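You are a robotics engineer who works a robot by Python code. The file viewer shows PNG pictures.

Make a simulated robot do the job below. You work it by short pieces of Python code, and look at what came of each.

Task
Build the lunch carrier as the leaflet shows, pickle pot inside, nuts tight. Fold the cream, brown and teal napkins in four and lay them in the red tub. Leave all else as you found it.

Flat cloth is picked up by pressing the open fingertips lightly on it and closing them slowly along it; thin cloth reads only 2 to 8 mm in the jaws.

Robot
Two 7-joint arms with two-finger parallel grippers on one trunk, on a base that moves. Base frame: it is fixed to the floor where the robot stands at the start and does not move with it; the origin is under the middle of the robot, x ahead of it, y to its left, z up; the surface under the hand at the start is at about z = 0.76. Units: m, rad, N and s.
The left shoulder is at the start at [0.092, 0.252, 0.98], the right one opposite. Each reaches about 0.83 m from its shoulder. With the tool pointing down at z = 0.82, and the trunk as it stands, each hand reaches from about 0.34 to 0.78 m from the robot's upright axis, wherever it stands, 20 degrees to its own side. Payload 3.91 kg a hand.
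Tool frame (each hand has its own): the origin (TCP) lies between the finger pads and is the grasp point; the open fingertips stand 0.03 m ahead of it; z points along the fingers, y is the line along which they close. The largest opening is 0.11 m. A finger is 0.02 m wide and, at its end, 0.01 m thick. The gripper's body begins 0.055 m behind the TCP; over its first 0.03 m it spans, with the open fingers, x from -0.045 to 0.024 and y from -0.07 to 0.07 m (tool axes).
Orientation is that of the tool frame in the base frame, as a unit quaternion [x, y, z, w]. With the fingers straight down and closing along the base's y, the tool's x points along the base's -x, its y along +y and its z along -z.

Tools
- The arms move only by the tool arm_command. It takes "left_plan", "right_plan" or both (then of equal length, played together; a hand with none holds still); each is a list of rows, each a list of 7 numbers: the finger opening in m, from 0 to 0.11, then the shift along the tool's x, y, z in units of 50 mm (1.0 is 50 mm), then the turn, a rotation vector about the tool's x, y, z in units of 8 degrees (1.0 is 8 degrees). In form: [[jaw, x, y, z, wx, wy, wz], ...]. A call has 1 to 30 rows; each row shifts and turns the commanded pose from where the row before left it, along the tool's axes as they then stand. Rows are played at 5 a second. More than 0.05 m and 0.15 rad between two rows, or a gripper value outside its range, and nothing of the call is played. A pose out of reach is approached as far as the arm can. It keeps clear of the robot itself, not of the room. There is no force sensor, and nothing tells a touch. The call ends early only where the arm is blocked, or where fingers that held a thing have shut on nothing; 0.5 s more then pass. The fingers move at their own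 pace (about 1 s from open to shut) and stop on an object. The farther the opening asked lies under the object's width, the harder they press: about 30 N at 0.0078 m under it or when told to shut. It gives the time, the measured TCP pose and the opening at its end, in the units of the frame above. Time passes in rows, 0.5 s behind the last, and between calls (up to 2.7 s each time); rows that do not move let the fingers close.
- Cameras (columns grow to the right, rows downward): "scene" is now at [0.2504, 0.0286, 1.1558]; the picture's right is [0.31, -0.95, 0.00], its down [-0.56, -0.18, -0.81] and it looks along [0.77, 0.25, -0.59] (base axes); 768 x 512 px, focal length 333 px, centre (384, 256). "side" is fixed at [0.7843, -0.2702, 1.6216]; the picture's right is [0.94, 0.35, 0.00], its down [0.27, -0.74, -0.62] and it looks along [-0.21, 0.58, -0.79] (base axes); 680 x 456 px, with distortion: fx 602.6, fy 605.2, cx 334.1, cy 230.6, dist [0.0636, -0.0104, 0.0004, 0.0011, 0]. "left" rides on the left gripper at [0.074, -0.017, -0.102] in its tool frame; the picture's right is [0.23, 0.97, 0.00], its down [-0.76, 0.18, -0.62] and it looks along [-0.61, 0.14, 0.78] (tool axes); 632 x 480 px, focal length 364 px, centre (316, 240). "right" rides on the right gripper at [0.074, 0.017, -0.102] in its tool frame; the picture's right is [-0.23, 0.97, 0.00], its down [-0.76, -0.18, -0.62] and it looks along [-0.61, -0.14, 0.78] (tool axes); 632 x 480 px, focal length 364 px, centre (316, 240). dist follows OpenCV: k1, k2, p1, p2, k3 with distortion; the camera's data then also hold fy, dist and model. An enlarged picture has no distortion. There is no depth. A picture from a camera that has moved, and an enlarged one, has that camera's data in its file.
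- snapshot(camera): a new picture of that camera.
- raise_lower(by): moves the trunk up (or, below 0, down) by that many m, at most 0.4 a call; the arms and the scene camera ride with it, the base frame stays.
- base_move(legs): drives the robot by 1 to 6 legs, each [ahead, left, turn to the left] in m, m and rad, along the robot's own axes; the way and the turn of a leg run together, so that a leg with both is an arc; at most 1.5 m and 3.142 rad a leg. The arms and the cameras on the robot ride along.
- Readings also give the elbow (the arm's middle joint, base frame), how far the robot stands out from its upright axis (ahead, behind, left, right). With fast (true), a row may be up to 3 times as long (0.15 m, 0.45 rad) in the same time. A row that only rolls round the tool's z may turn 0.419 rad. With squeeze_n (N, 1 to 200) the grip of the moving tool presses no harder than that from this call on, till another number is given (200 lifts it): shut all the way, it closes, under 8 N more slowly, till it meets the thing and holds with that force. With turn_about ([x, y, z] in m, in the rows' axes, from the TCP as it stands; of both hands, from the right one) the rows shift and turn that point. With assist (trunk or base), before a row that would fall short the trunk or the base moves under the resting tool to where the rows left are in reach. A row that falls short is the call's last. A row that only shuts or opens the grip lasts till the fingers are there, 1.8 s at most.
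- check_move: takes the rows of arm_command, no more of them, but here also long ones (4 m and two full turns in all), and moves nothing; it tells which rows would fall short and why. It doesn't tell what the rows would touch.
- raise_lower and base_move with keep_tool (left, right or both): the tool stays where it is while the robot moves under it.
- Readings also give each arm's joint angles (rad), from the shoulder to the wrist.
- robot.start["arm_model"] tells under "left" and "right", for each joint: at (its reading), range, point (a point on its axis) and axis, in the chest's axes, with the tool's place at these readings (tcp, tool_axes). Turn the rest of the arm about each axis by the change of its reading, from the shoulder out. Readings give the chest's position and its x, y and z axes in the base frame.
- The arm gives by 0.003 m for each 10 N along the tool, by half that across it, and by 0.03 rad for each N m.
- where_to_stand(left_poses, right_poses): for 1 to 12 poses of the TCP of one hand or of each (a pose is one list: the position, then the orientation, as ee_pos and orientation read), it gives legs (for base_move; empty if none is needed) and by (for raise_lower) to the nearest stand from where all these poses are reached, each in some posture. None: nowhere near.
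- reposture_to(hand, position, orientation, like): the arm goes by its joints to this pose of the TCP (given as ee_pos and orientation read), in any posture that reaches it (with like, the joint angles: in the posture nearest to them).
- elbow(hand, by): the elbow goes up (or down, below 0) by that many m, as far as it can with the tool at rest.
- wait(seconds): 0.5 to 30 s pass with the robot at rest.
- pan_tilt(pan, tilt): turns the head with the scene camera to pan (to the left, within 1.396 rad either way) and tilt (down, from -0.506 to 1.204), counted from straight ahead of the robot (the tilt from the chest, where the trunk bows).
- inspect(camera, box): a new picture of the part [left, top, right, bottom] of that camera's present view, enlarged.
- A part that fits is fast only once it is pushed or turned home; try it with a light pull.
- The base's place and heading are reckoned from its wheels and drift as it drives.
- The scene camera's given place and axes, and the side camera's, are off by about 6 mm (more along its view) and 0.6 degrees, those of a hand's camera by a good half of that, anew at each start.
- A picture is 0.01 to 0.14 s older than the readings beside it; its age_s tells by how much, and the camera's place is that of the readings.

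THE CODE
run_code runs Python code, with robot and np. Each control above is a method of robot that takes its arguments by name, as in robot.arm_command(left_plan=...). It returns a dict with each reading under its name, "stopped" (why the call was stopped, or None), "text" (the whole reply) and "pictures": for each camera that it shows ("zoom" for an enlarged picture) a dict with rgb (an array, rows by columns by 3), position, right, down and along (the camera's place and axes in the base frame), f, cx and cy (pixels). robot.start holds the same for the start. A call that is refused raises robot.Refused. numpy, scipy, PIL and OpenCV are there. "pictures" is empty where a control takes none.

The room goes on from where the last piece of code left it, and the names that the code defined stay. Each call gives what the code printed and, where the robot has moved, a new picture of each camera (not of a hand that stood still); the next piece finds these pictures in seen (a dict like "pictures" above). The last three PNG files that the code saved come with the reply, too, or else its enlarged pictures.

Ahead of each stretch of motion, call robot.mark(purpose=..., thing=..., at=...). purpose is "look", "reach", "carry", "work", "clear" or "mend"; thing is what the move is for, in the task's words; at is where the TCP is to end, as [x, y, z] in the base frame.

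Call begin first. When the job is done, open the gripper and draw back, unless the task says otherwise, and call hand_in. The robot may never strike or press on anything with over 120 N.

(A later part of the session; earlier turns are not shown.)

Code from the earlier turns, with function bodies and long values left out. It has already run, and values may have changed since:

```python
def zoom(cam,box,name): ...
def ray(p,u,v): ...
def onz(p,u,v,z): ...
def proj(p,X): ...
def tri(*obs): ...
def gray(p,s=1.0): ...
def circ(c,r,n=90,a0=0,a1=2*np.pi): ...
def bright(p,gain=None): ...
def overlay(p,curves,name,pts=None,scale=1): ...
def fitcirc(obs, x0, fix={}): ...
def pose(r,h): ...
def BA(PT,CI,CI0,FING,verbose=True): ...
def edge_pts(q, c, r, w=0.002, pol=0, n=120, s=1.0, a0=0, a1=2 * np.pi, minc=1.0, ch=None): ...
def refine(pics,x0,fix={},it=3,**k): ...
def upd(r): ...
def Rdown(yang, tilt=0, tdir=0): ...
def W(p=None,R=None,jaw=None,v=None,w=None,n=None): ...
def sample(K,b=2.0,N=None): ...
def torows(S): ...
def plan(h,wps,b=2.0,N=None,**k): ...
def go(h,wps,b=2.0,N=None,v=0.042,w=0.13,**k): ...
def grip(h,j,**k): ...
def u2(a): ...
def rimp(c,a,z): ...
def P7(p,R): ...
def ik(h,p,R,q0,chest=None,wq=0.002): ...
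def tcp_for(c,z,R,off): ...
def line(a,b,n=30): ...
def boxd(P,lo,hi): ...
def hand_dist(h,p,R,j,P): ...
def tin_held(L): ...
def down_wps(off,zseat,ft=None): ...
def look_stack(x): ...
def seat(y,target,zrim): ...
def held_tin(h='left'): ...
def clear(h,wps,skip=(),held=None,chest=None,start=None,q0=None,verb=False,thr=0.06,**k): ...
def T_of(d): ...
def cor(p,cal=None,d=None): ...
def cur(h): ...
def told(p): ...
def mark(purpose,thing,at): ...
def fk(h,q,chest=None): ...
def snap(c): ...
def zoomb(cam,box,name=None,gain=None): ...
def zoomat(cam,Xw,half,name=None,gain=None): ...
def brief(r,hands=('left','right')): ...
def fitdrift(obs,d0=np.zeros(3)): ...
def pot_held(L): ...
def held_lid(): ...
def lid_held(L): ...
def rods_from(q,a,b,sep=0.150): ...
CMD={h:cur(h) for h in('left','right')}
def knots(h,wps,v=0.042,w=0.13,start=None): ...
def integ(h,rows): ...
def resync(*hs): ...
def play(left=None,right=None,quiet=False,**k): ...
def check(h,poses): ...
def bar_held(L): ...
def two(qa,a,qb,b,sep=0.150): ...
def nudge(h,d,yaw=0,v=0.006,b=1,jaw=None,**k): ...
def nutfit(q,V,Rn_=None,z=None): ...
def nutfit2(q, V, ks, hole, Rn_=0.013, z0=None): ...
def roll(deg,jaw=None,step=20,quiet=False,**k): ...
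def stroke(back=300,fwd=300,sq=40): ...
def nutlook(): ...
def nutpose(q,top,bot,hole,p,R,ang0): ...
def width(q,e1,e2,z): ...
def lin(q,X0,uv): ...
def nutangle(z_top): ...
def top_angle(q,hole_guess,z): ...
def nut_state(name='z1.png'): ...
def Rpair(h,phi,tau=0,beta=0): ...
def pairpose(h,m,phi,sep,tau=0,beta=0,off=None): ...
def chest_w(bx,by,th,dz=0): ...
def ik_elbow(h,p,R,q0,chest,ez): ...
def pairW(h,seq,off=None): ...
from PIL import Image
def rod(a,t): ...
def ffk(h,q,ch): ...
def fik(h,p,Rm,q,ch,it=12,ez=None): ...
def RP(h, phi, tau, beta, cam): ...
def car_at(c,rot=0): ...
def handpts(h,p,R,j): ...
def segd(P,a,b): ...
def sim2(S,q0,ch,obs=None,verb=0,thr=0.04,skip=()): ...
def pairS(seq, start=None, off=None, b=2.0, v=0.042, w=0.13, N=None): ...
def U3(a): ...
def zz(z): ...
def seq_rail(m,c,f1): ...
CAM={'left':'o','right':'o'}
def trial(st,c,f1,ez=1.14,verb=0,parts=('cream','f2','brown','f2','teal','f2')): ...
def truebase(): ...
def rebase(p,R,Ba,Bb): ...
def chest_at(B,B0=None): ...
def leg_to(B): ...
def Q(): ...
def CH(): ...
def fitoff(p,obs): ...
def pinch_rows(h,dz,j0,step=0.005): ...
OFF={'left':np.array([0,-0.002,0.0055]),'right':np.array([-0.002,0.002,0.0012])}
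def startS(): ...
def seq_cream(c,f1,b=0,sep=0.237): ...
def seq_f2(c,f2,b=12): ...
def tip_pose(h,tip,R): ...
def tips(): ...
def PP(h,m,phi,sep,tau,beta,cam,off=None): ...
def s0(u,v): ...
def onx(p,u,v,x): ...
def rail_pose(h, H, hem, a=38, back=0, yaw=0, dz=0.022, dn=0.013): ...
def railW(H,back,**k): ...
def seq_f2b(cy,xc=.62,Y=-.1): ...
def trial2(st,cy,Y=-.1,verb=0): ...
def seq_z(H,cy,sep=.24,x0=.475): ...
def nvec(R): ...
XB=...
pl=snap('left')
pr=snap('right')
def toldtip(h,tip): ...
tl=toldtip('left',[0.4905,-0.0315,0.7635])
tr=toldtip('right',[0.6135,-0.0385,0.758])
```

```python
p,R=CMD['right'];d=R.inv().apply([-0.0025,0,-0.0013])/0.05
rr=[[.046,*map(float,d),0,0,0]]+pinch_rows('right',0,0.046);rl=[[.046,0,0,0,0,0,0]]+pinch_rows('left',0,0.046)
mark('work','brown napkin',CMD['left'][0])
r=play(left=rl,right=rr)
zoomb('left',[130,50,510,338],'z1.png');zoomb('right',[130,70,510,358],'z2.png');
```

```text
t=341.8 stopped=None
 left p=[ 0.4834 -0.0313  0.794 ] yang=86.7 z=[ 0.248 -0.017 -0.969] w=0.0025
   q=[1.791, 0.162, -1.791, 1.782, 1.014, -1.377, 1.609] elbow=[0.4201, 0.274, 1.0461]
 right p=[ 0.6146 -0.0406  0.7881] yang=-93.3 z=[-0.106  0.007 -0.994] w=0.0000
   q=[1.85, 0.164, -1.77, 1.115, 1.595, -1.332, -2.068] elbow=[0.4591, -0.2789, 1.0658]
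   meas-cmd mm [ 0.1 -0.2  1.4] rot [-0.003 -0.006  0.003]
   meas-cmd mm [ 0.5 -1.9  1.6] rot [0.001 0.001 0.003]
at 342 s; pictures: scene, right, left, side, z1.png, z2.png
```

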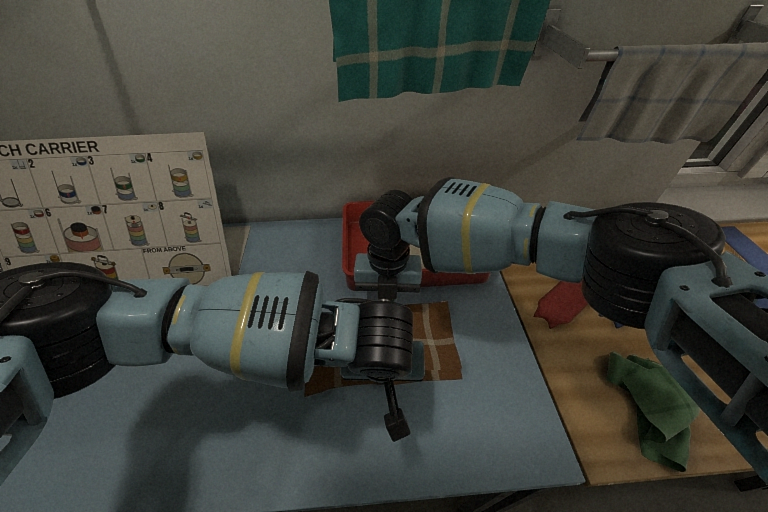

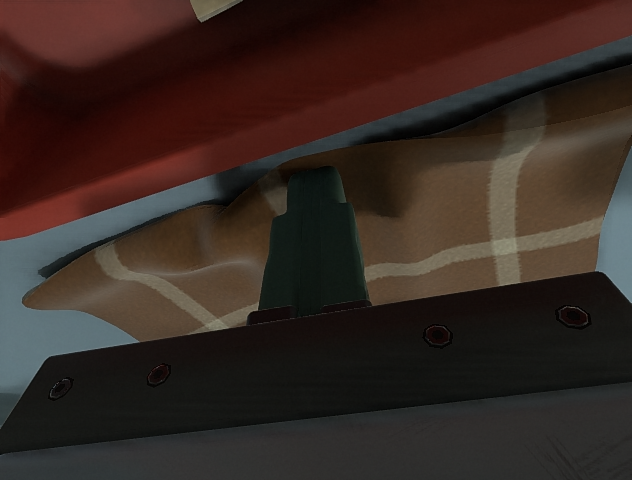

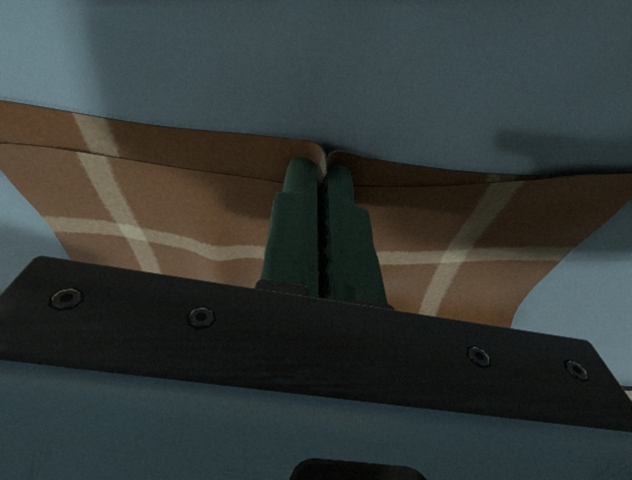

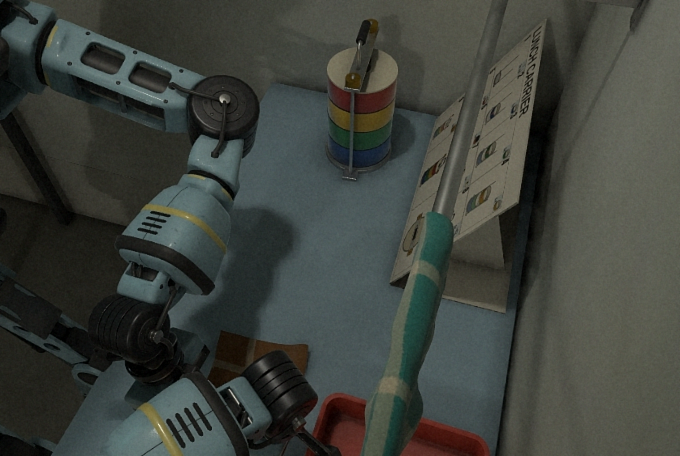

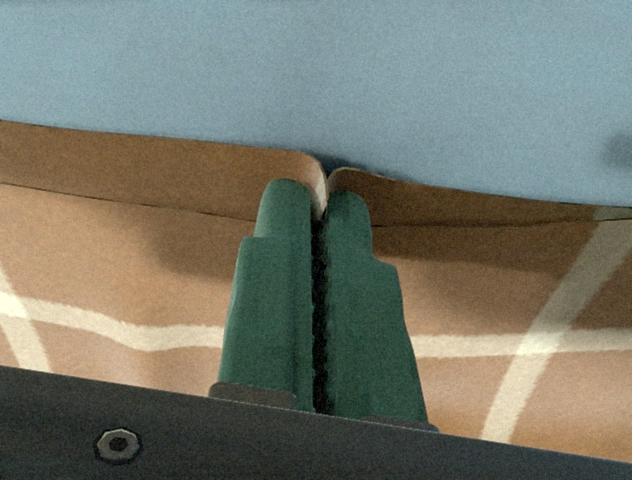

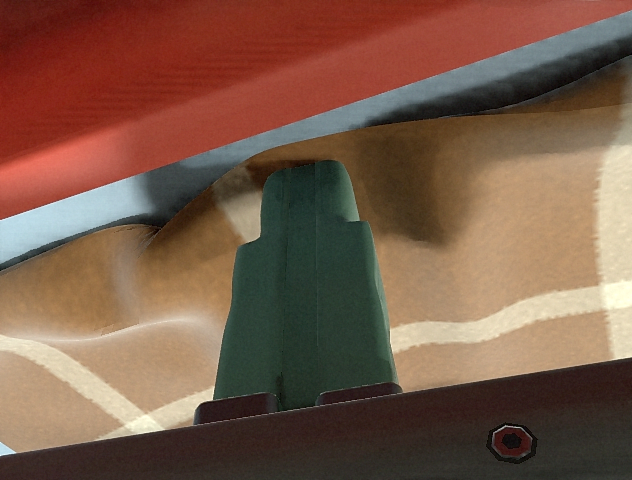

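```python
Rn=RP('right',186,0,6,'o');tp=np.array([0.610,-0.018,0.783]);tr=tp-Rn.apply([0,0,.03])
mark('mend','brown napkin',tr)
p,R=CMD['right']
r=go('right',[W(p+zz(.012),v=.008),W(tr,Rn,.046,v=.01,n=3)],b=1.5)
pr=snap('right');Image.fromarray(bright(pr)).resize((1264,960),Image.LANCZOS).save('z1.png');pd=zoomb('side',[170,310,340,450],'z2.png');ps=zoomb('scene',[270,280,500,433],'z3.png')
```

```text
t=343.4 stopped=None
 right p=[ 0.6135 -0.0184  0.8135] yang=-84.0 z=[-0.105 -0.013 -0.994] w=0.0460
   q=[1.883, 0.11, -1.744, 1.091, 1.606, -1.395, -2.204] elbow=[0.461, -0.2601, 1.0769]
   meas-cmd mm [ 0.4 -0.7  0.7] rot [-0.003  0.001  0.   ]
at 343 s; pictures: scene, right, side, z1.png, z2.png, z3.png
```

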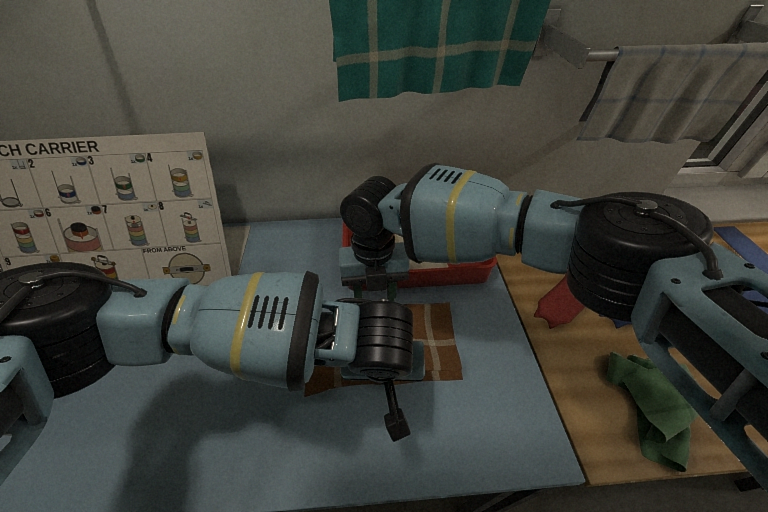

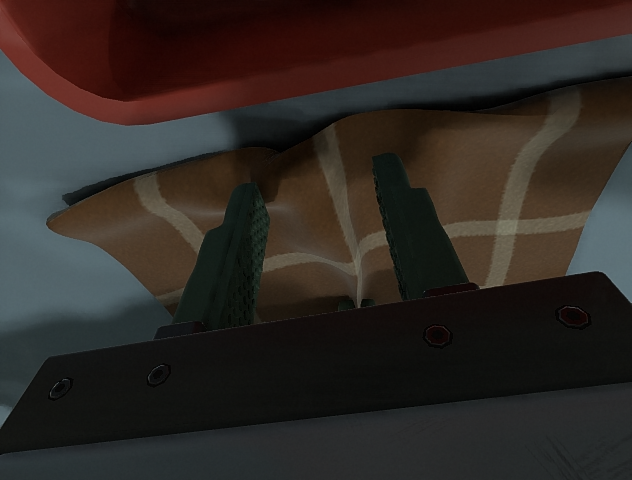

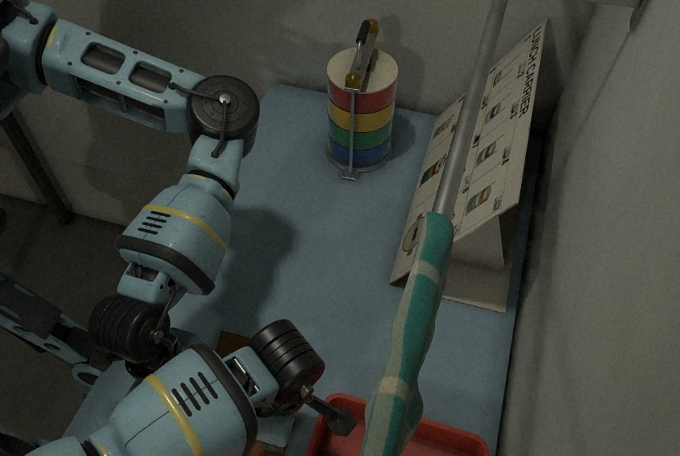

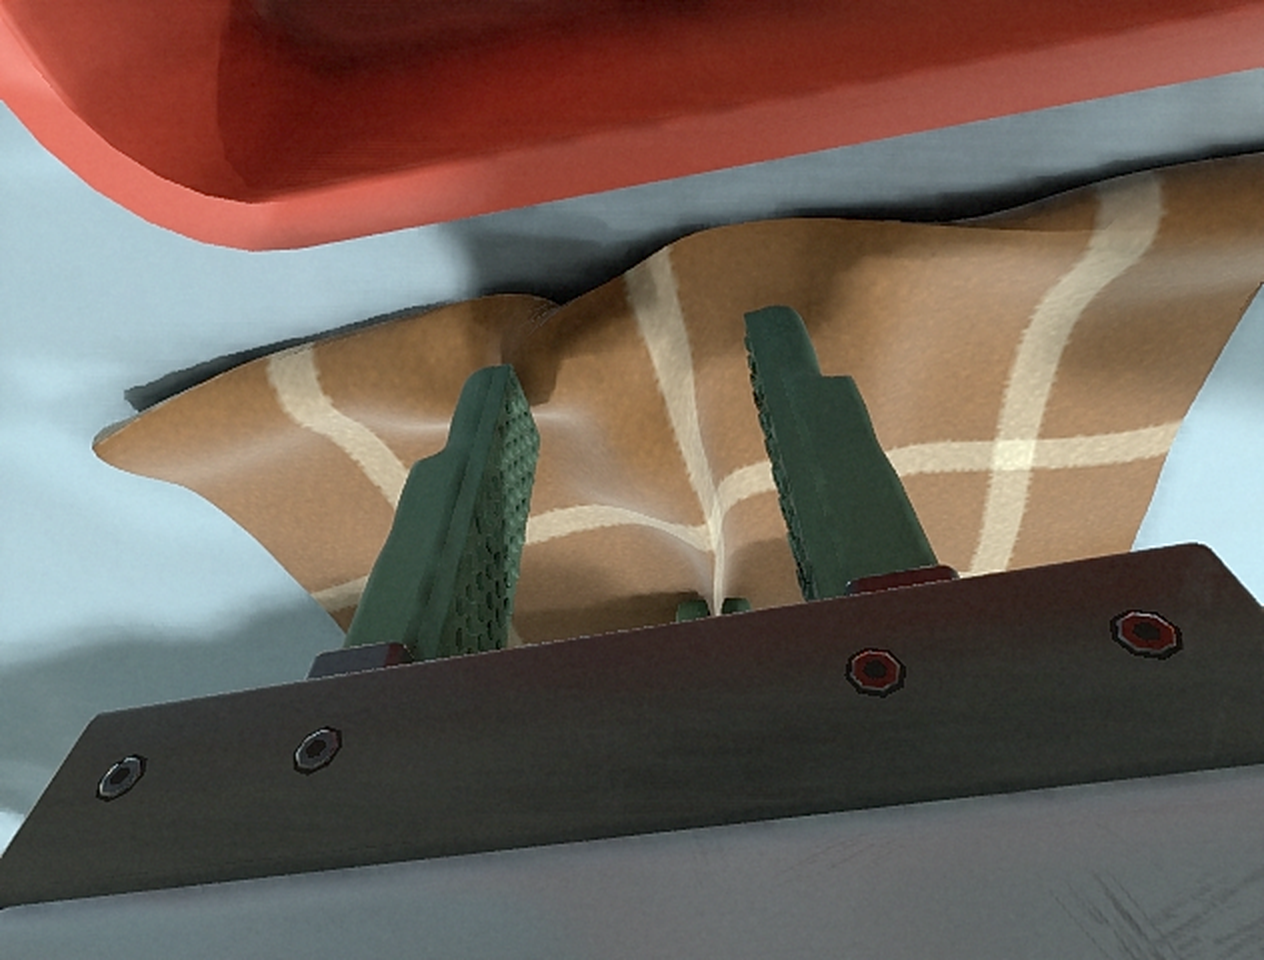

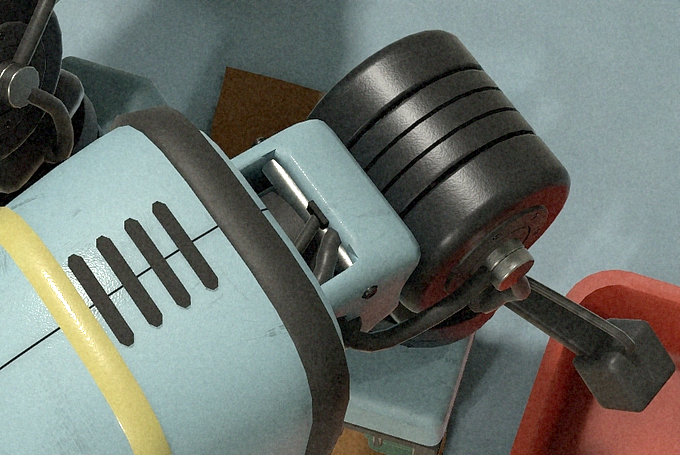

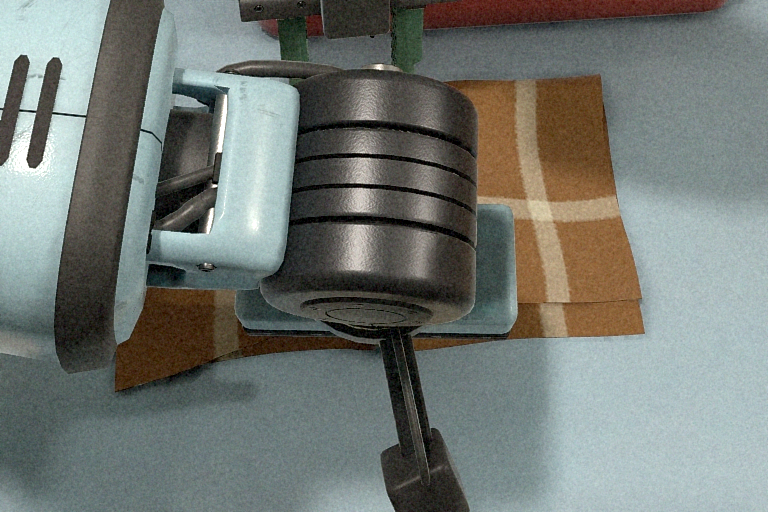

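```python
Bc=cor(pr)
for nm,uv,zs in(('stripe end',(325,128),(.76,.772)),('kink',(281,151),(.758,.765)),('+y edge',(245,148),(.758,.765)),('+y edge2',(200,157),(.758,.765)),('-y edge',(370,110),(.76,.772)),('-y edge2',(420,110),(.758,.765)),('st+',(146,177),(.758,.766)),('st-',(566,87),(.758,.766)),('end+',(48,222),(.768,.775))):
    print(nm,[np.round(onz(Bc,*uv,z),4) for z in zs])
print(np.round(CMD['right'][0]+CMD['right'][1].apply([0,0,.03]),4))
for s in(1,-1):
    for x in(.01,-.01):
        Pt=CMD['right'][0]+CMD['right'][1].apply([x,s*.028,.03])-zz(.025);print(np.round(Pt,4),np.round(proj(Bc,Pt)[0]*2))
```

```text
stripe end [array([ 0.6251, -0.0249,  0.76  ]), array([ 0.6315, -0.025 ,  0.772 ])]
kink [array([ 0.6155, -0.0037,  0.758 ]), array([ 0.6197, -0.0048,  0.765 ])]
+y edge [array([0.6194, 0.0121, 0.758 ]), array([0.6233, 0.0103, 0.765 ])]
+y edge2 [array([0.6178, 0.0337, 0.758 ]), array([0.6218, 0.0309, 0.765 ])]
-y edge [array([ 0.6305, -0.0444,  0.76  ]), array([ 0.6365, -0.0429,  0.772 ])]
-y edge2 [array([ 0.6266, -0.0658,  0.758 ]), array([ 0.6302, -0.0639,  0.765 ])]
st+ [array([0.6108, 0.0629, 0.758 ]), array([0.6158, 0.058 , 0.766 ])]
st- [array([ 0.6282, -0.1251,  0.758 ]), array([ 0.6323, -0.1197,  0.766 ])]
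end+ [array([0.5987, 0.1157, 0.768 ]), array([0.604 , 0.1085, 0.775 ])]
[ 0.61  -0.018  0.783]
[ 0.6228 -0.0448  0.757 ] [741. 247.]
[ 0.603  -0.0469  0.759 ] [752. 328.]
[0.617  0.0109 0.757 ] [498. 302.]
[0.5972 0.0088 0.759 ] [526. 375.]
at 343 s; pictures: none, as the robot has not moved
```

```python
Rn=RP('right',188,0,6,'o');tr=np.array([0.605,-0.0245,0.7558])-Rn.apply([0,0,.03])
mark('mend','brown napkin',tr)
r=go('right',[W(tr+zz(.02),Rn,.056,v=.008),W(tr+zz(.006),v=.008),W(tr,v=.003)],b=1)
zoomb('right',[130,70,510,358],'z2.png');
```

```text
t=344.8 stopped=None
 right p=[ 0.6085 -0.0251  0.7883] yang=-82.0 z=[-0.105 -0.017 -0.994] w=0.0561
   q=[1.85, 0.117, -1.78, 1.093, 1.59, -1.349, -2.236] elbow=[0.4588, -0.263, 1.0668]
   meas-cmd mm [ 0.4 -1.1  2.7] rot [-0.003  0.001 -0.001]
at 345 s; pictures: scene, right, side, z2.png
```

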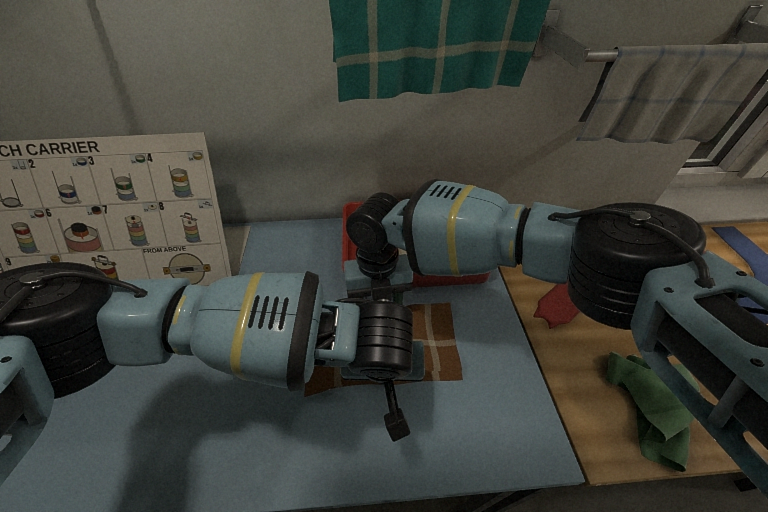

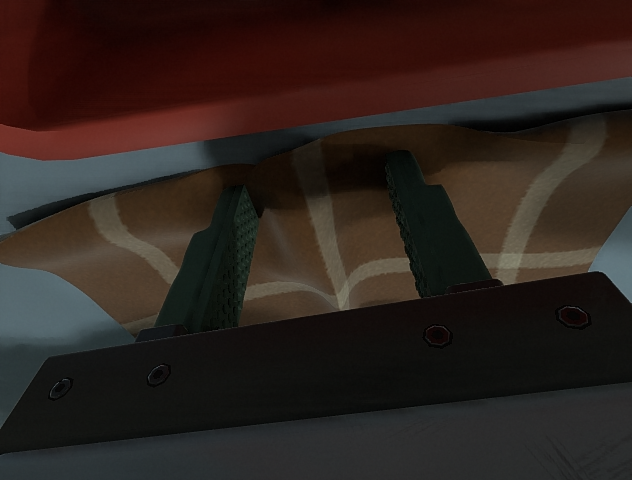

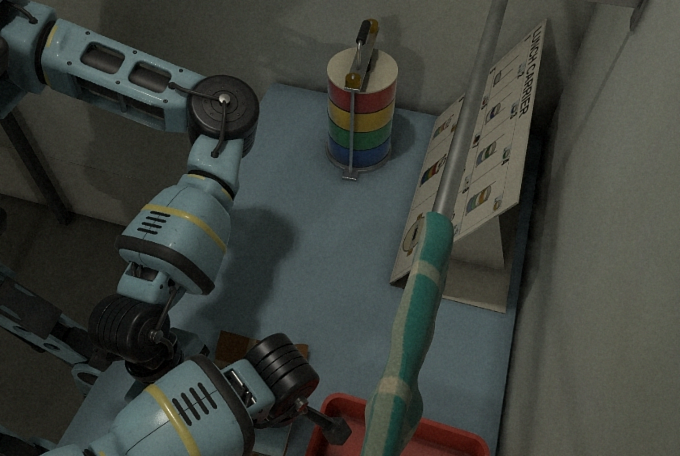

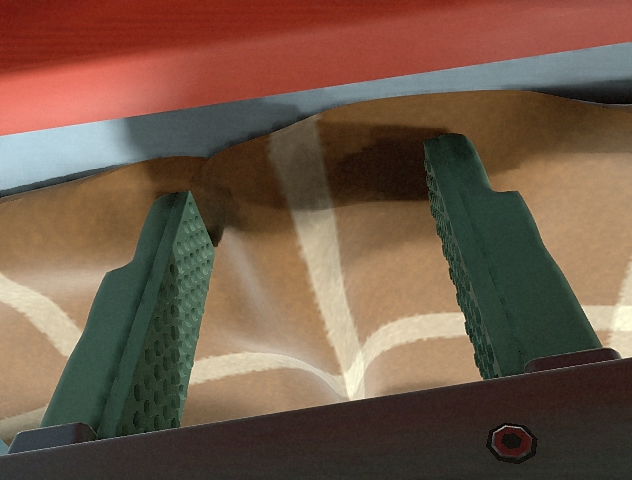

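```python
pr=snap('right');Bc=cor(pr);p,R=cur('right')
for nm,uv,z in(('st+',(102,200),.765),('mid',(309,146),.761),('st-',(590,120),.765),('st+ x',(178,292),.76),('st- x',(510,262),.76)):
    Pw=onz(Bc,*uv,z);print(nm,np.round(Pw,4),np.round(R.inv().apply(Pw-p),4))
ps=zoomb('scene',[270,280,500,433]);print('right crease end',np.round(onz(cor(ps),600,75,.768),4))
Image.fromarray(bright(pr)).resize((1264,960),Image.LANCZOS).save('z1.png');pd=zoomb('side',[170,310,340,450],'z2.png');Image.fromarray(bright(ps)).save('z3.png')
```

```text
st+ [0.6156 0.0581 0.765 ] [ 0.0209 -0.0815  0.021 ]
mid [ 0.6279 -0.0248  0.761 ] [0.022  0.0023 0.0251]
st- [ 0.6295 -0.1223  0.765 ] [0.0098 0.099  0.0226]
st+ x [0.5485 0.0534 0.76  ] [-0.0453 -0.0862  0.0331]
st- x [ 0.5502 -0.1193  0.76  ] [-0.0673  0.0851  0.0359]
right crease end [ 0.6295 -0.1658  0.768 ]
at 345 s; pictures: z1.png, z2.png, z3.png
```

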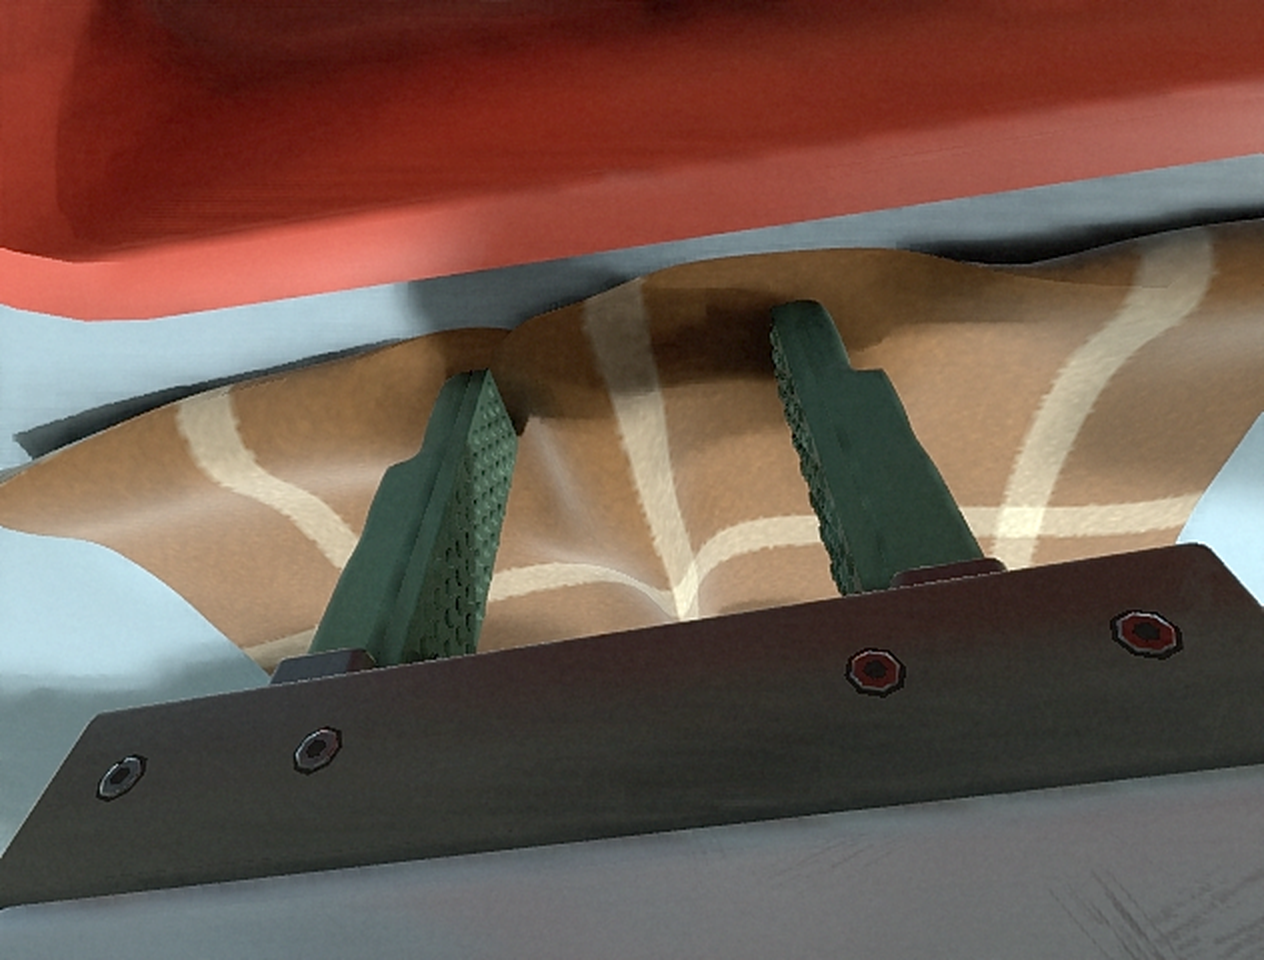

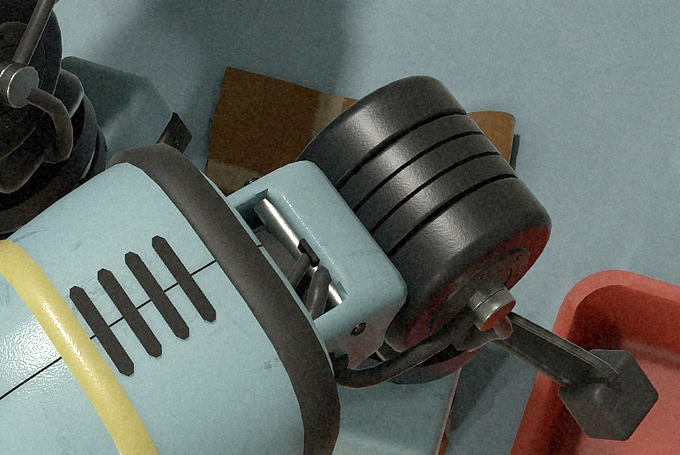

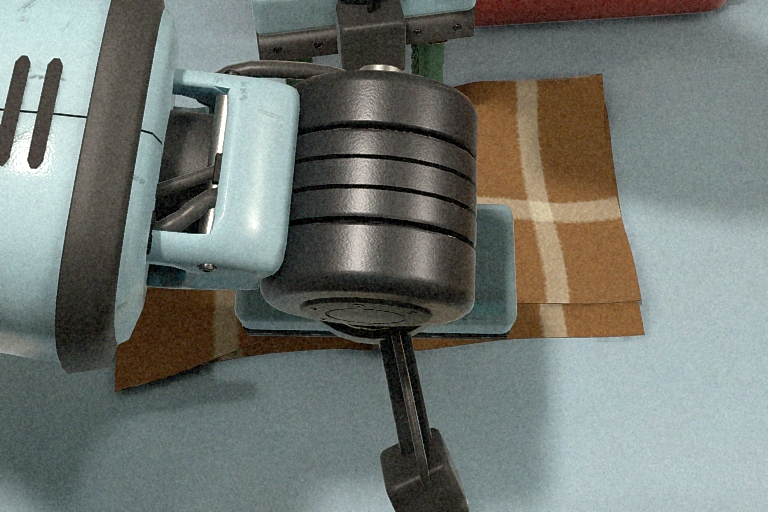

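```python
mark('work','brown napkin',CMD['right'][0])
r=play(right=pinch_rows('right',0,0.056,0.006))
zoomb('right',[130,70,510,358],'z2.png');ps=zoomb('scene',[270,280,500,433],'z3.png')
```

```text
t=348.6 stopped=None
 right p=[ 0.6085 -0.0245  0.7885] yang=-82.0 z=[-0.101 -0.009 -0.995] w=0.0027
   q=[1.848, 0.122, -1.775, 1.1, 1.587, -1.342, -2.236] elbow=[0.459, -0.2651, 1.0659]
   meas-cmd mm [ 0.4 -0.5  2.9] rot [ 0.006 -0.002  0.001]
at 349 s; pictures: scene, right, side, z2.png, z3.png
```

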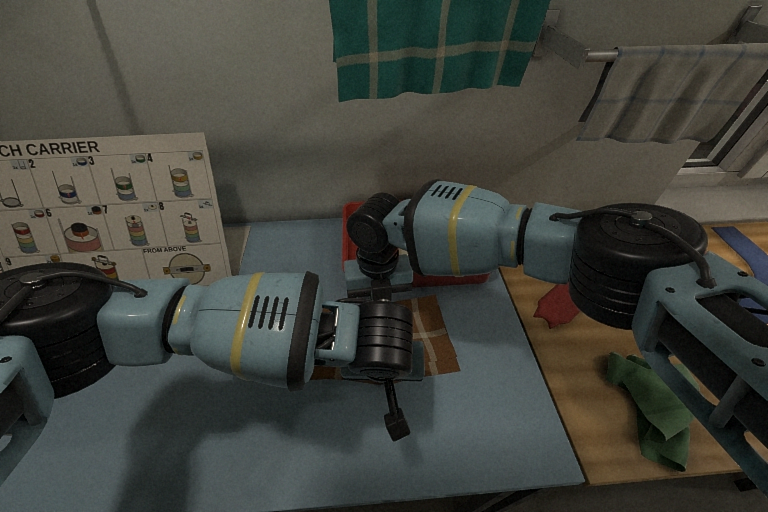

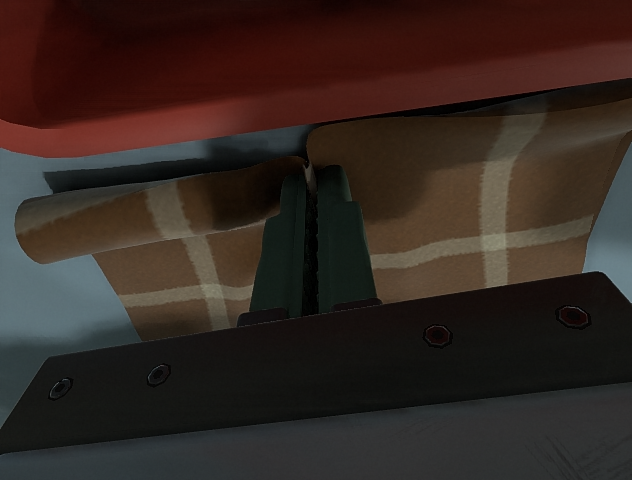

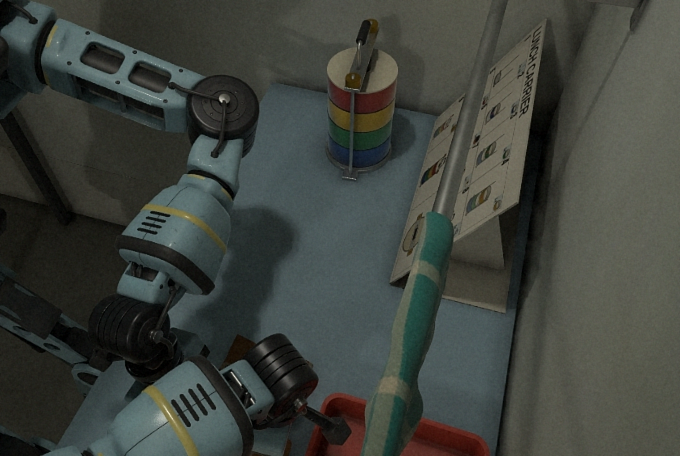

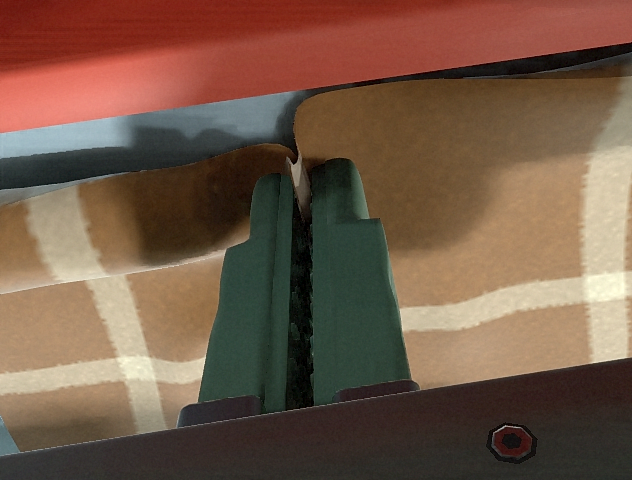

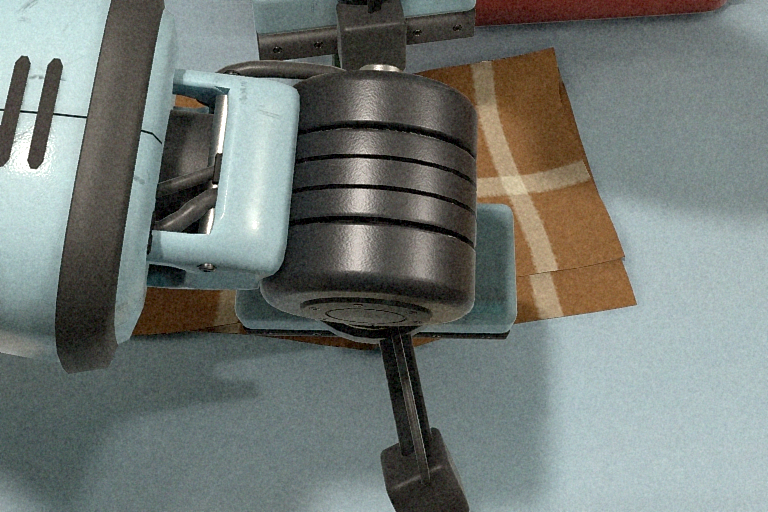

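```python
DEP={'left':0.0,'right':0.014};BB=(7,13);SP=.109;Y=-.098
print(tips())
sq=[([.545,-.028,.80],182,.111,0,(10,10),dict(v=.016)),([.53,-.028,.90],180,SP,0,BB,dict(v=.028)),([.53,-.04,.945],160,SP,3,BB,dict(v=.03)),([.565,-.075,.97],115,SP,22,BB,dict(w=.125)),([.62,-.092,.98],93,SP,46,BB,dict(w=.125))]
S=pairS(sq,startS(),OFF,b=2);q=sim2(S,Q(),CH(),thr=0.04,verb=5)
rl,rr=torows(S['left']),torows(S['right'])
t=robot.check_move(left_plan=rl,right_plan=rr)['text'];print(t)
if 'every row' in t:
    mark('carry','brown napkin',S['left'][-1][0])
    r=play(left=rl,right=rr)
    s3=zoomb('scene',[290,160,530,320],'z3.png')
```

```text
{'left': array([ 0.4905, -0.0295,  0.758 ]), 'right': array([ 0.607 , -0.0265,  0.7546])}
0 l [ 0.48 -0.03  0.79] q[ 1.8  0.2 -1.8  1.8  1.  -1.4  1.6] el[0.42 0.27 1.05] r [ 0.61 -0.02  0.79] q[ 1.8  0.1 -1.8  1.1  1.6 -1.3 -2.2] el[ 0.46 -0.26  1.06]
5 l [ 0.48 -0.03  0.88] q[ 1.9  0.2 -1.6  1.8  1.3 -1.5  1.6] el[0.43 0.28 1.09] r [ 0.6  -0.02  0.86] q[ 1.9  0.2 -1.7  1.2  1.7 -1.5 -2.1] el[ 0.47 -0.28  1.1 ]
10 l [ 0.48 -0.02  0.98] q[ 2.1  0.2 -1.5  1.9  1.5 -1.6  1.2] el[0.43 0.28 1.15] r [ 0.59 -0.06  0.96] q[ 2.1  0.4 -1.6  1.4  1.8 -1.5 -1.7] el[ 0.46 -0.35  1.15]
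15 l [ 0.52 -0.03  1.  ] q[ 2.2  0.2 -1.6  1.8  1.4 -1.6  0.6] el[0.43 0.27 1.18] r [ 0.58 -0.11  0.98] q[ 2.1  0.7 -1.6  1.8  1.6 -1.2 -1.1] el[ 0.42 -0.45  1.15]
20 l [ 0.58 -0.03  1.01] q[ 2.2  0.2 -1.7  1.8  1.  -1.4  0.2] el[0.43 0.28 1.19] r [ 0.6  -0.15  0.99] q[ 2.1  0.9 -1.6  2.1  1.  -1.1 -0.3] el[ 0.38 -0.49  1.15]
22 l [ 0.6  -0.04  1.01] q[ 2.2  0.2 -1.8  1.8  0.9 -1.4  0.2] el[0.43 0.28 1.19] r [ 0.61 -0.15  0.99] q[ 2.1  0.9 -1.6  2.2  0.8 -1.1 -0.2] el[ 0.38 -0.49  1.14]
22 rows {'r:tub': (0.019, 0, 'body'), 'hh': (0.036, 13, ''), 'ha': (0.035, 4, '')}
every row is in reach
t=353.7 stopped=None
 left p=[ 0.5954 -0.0368  1.0057] yang=2.5 z=[ 0.722 -0.086 -0.687] w=0.0024
   q=[2.213, 0.187, -1.763, 1.845, 0.869, -1.347, 0.176] elbow=[0.4251, 0.283, 1.1929]
 right p=[ 0.6107 -0.1538  0.9926] yang=-177.3 z=[ 0.692  0.267 -0.671] w=0.0025
   q=[2.046, 0.878, -1.648, 2.164, 0.777, -1.1, -0.159] elbow=[0.3811, -0.496, 1.1399]
   meas-cmd mm [-0.2  0.2 -0.5] rot [ 0.003 -0.004 -0.005]
   meas-cmd mm [ 0.5 -2.1  0.8] rot [ 0.007 -0.006  0.002]
at 354 s; pictures: scene, right, left, side, z3.png
```

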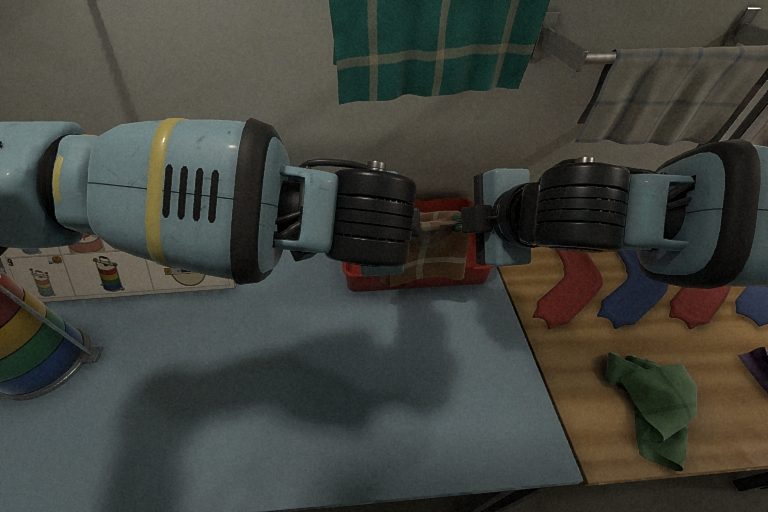

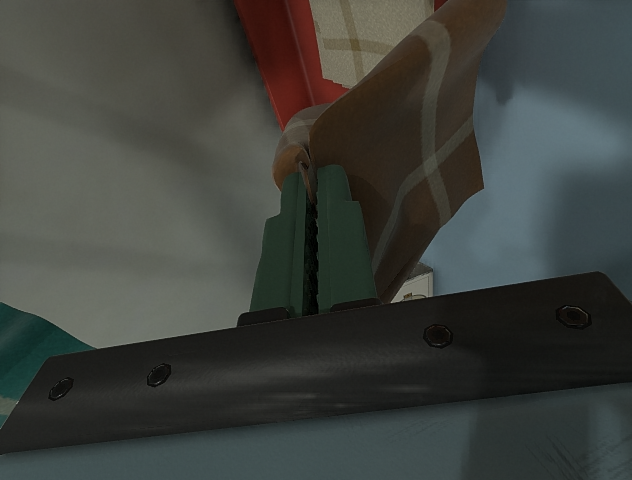

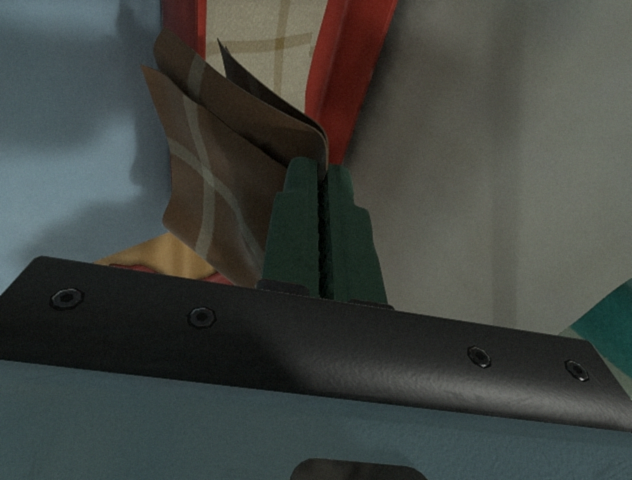

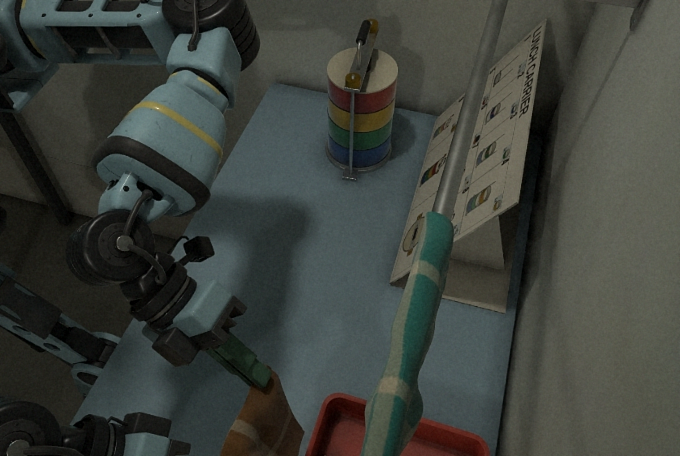

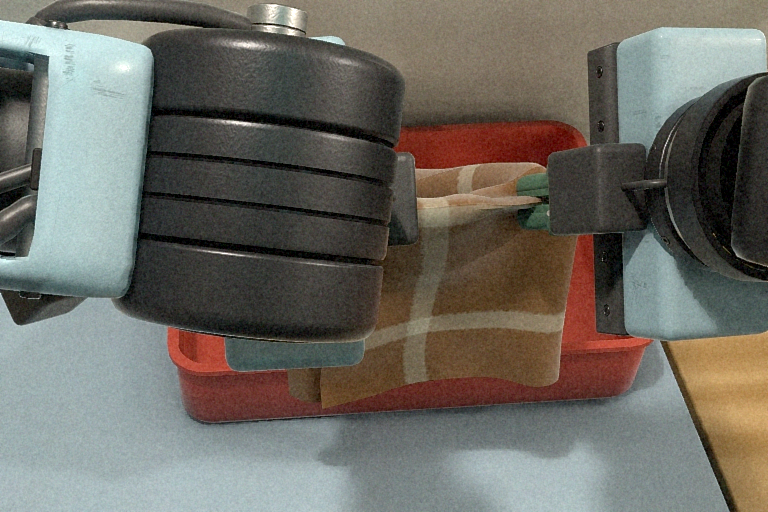

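```python
sq=[([.70,Y,.978],92,SP,64,BB,dict(v=.033)),([.76,Y,.972],92,SP,68,BB,dict(v=.033)),([.812,Y,.955],92,SP,65,BB,dict(v=.025)),([.82,Y,.93],92,SP,58,BB,dict(v=.018))]
S=pairS(sq,startS(),OFF,b=2);q=sim2(S,Q(),CH(),thr=0.05)
rl,rr=torows(S['left']),torows(S['right'])
t=robot.check_move(left_plan=rl,right_plan=rr)['text'];print(t)
if 'every row' in t:
    mark('carry','brown napkin',S['left'][-1][0])
    r=play(left=rl,right=rr)
    s3=zoomb('scene',[320,160,520,293],'z3.png')
```

```text
10 rows {'l:hang': (0.035, 8, 'body'), 'r:hang': (0.04, 8, 'body'), 'hh': (0.043, 2, '')}
every row is in reach
t=357.5 stopped=None
 left p=[ 0.7926 -0.0429  0.95  ] yang=2.1 z=[ 0.846 -0.092 -0.524] w=0.0024
   q=[2.032, -0.058, -1.881, 0.981, 0.682, -0.824, -0.08] elbow=[0.4329, 0.202, 1.1241]
 right p=[ 0.8079 -0.1589  0.9404] yang=-177.6 z=[ 0.819  0.257 -0.513] w=0.0025
   q=[1.951, 0.585, -1.73, 1.377, 0.613, -0.607, -0.297] elbow=[0.4328, -0.4141, 1.105]
   meas-cmd mm [-0.1 -0.2 -1.3] rot [-0.    -0.002  0.001]
   meas-cmd mm [ 0.7 -1.2  1.1] rot [-0.002 -0.004  0.005]
at 358 s; pictures: scene, right, left, side, z3.png
```

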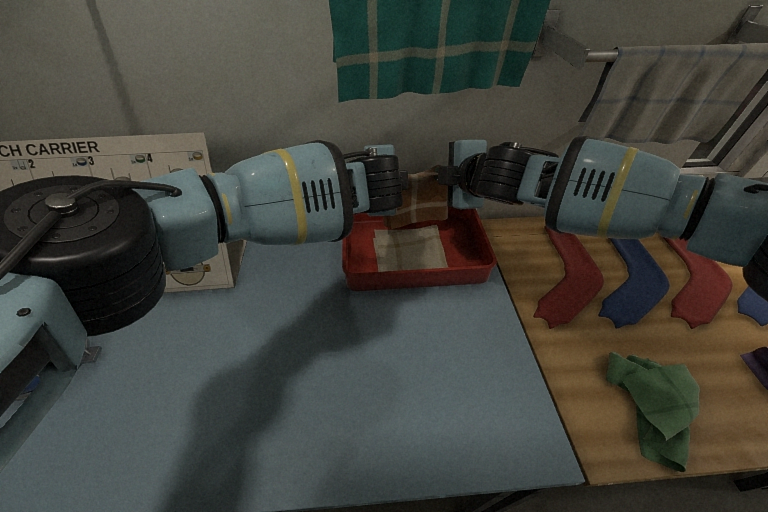

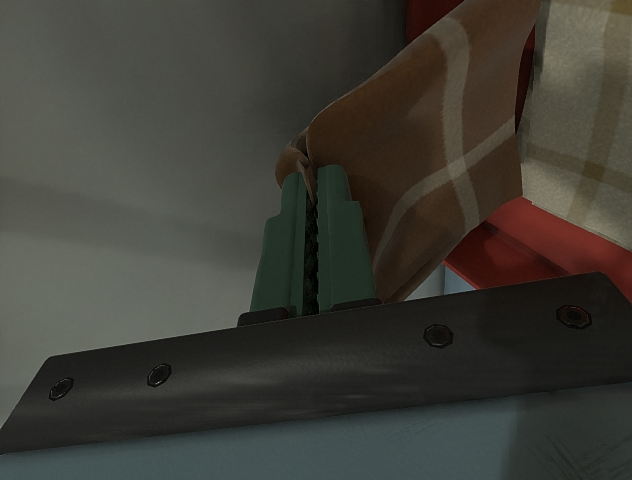

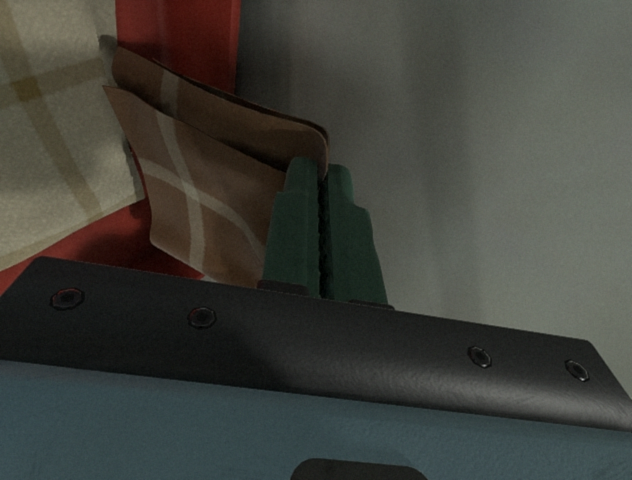

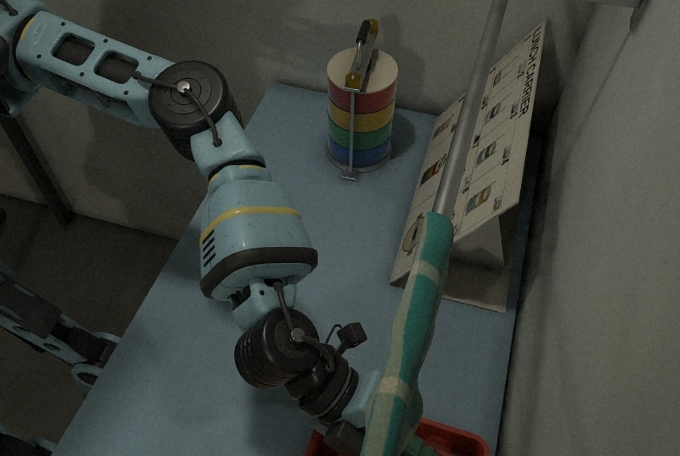

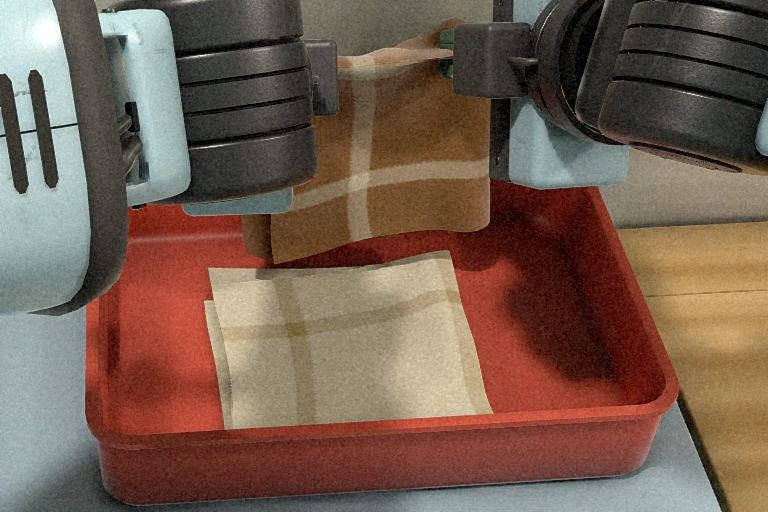

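```python
pr=snap('right');pl=snap('left');Sc=cor(s3)
print('near left',tri((Sc,274,263),(cor(pl),104,86),(cor(pr),521,196)))
print('near right',tri((Sc,488,229),(cor(pl),152,243)))
print('inner left',tri((Sc,247,250),(cor(pl),117,47)))
print(tips())
Image.fromarray(bright(pr)).resize((1264,960),Image.LANCZOS).save('z1.png');Image.fromarray(bright(pl)).resize((1264,960),Image.LANCZOS).save('z2.png')
```

```text
near left (array([ 0.8136, -0.062 ,  0.8004]), [0.0026, 0.0046, 0.0049])
near right (array([ 0.8319, -0.1883,  0.8091]), [0.0012, 0.0012])
inner left (array([ 0.827 , -0.0447,  0.8013]), [0.0013, 0.0013])
{'left': array([ 0.8181, -0.0435,  0.93  ]), 'right': array([ 0.8338, -0.1521,  0.9226])}
at 358 s; pictures: z1.png, z2.png
```

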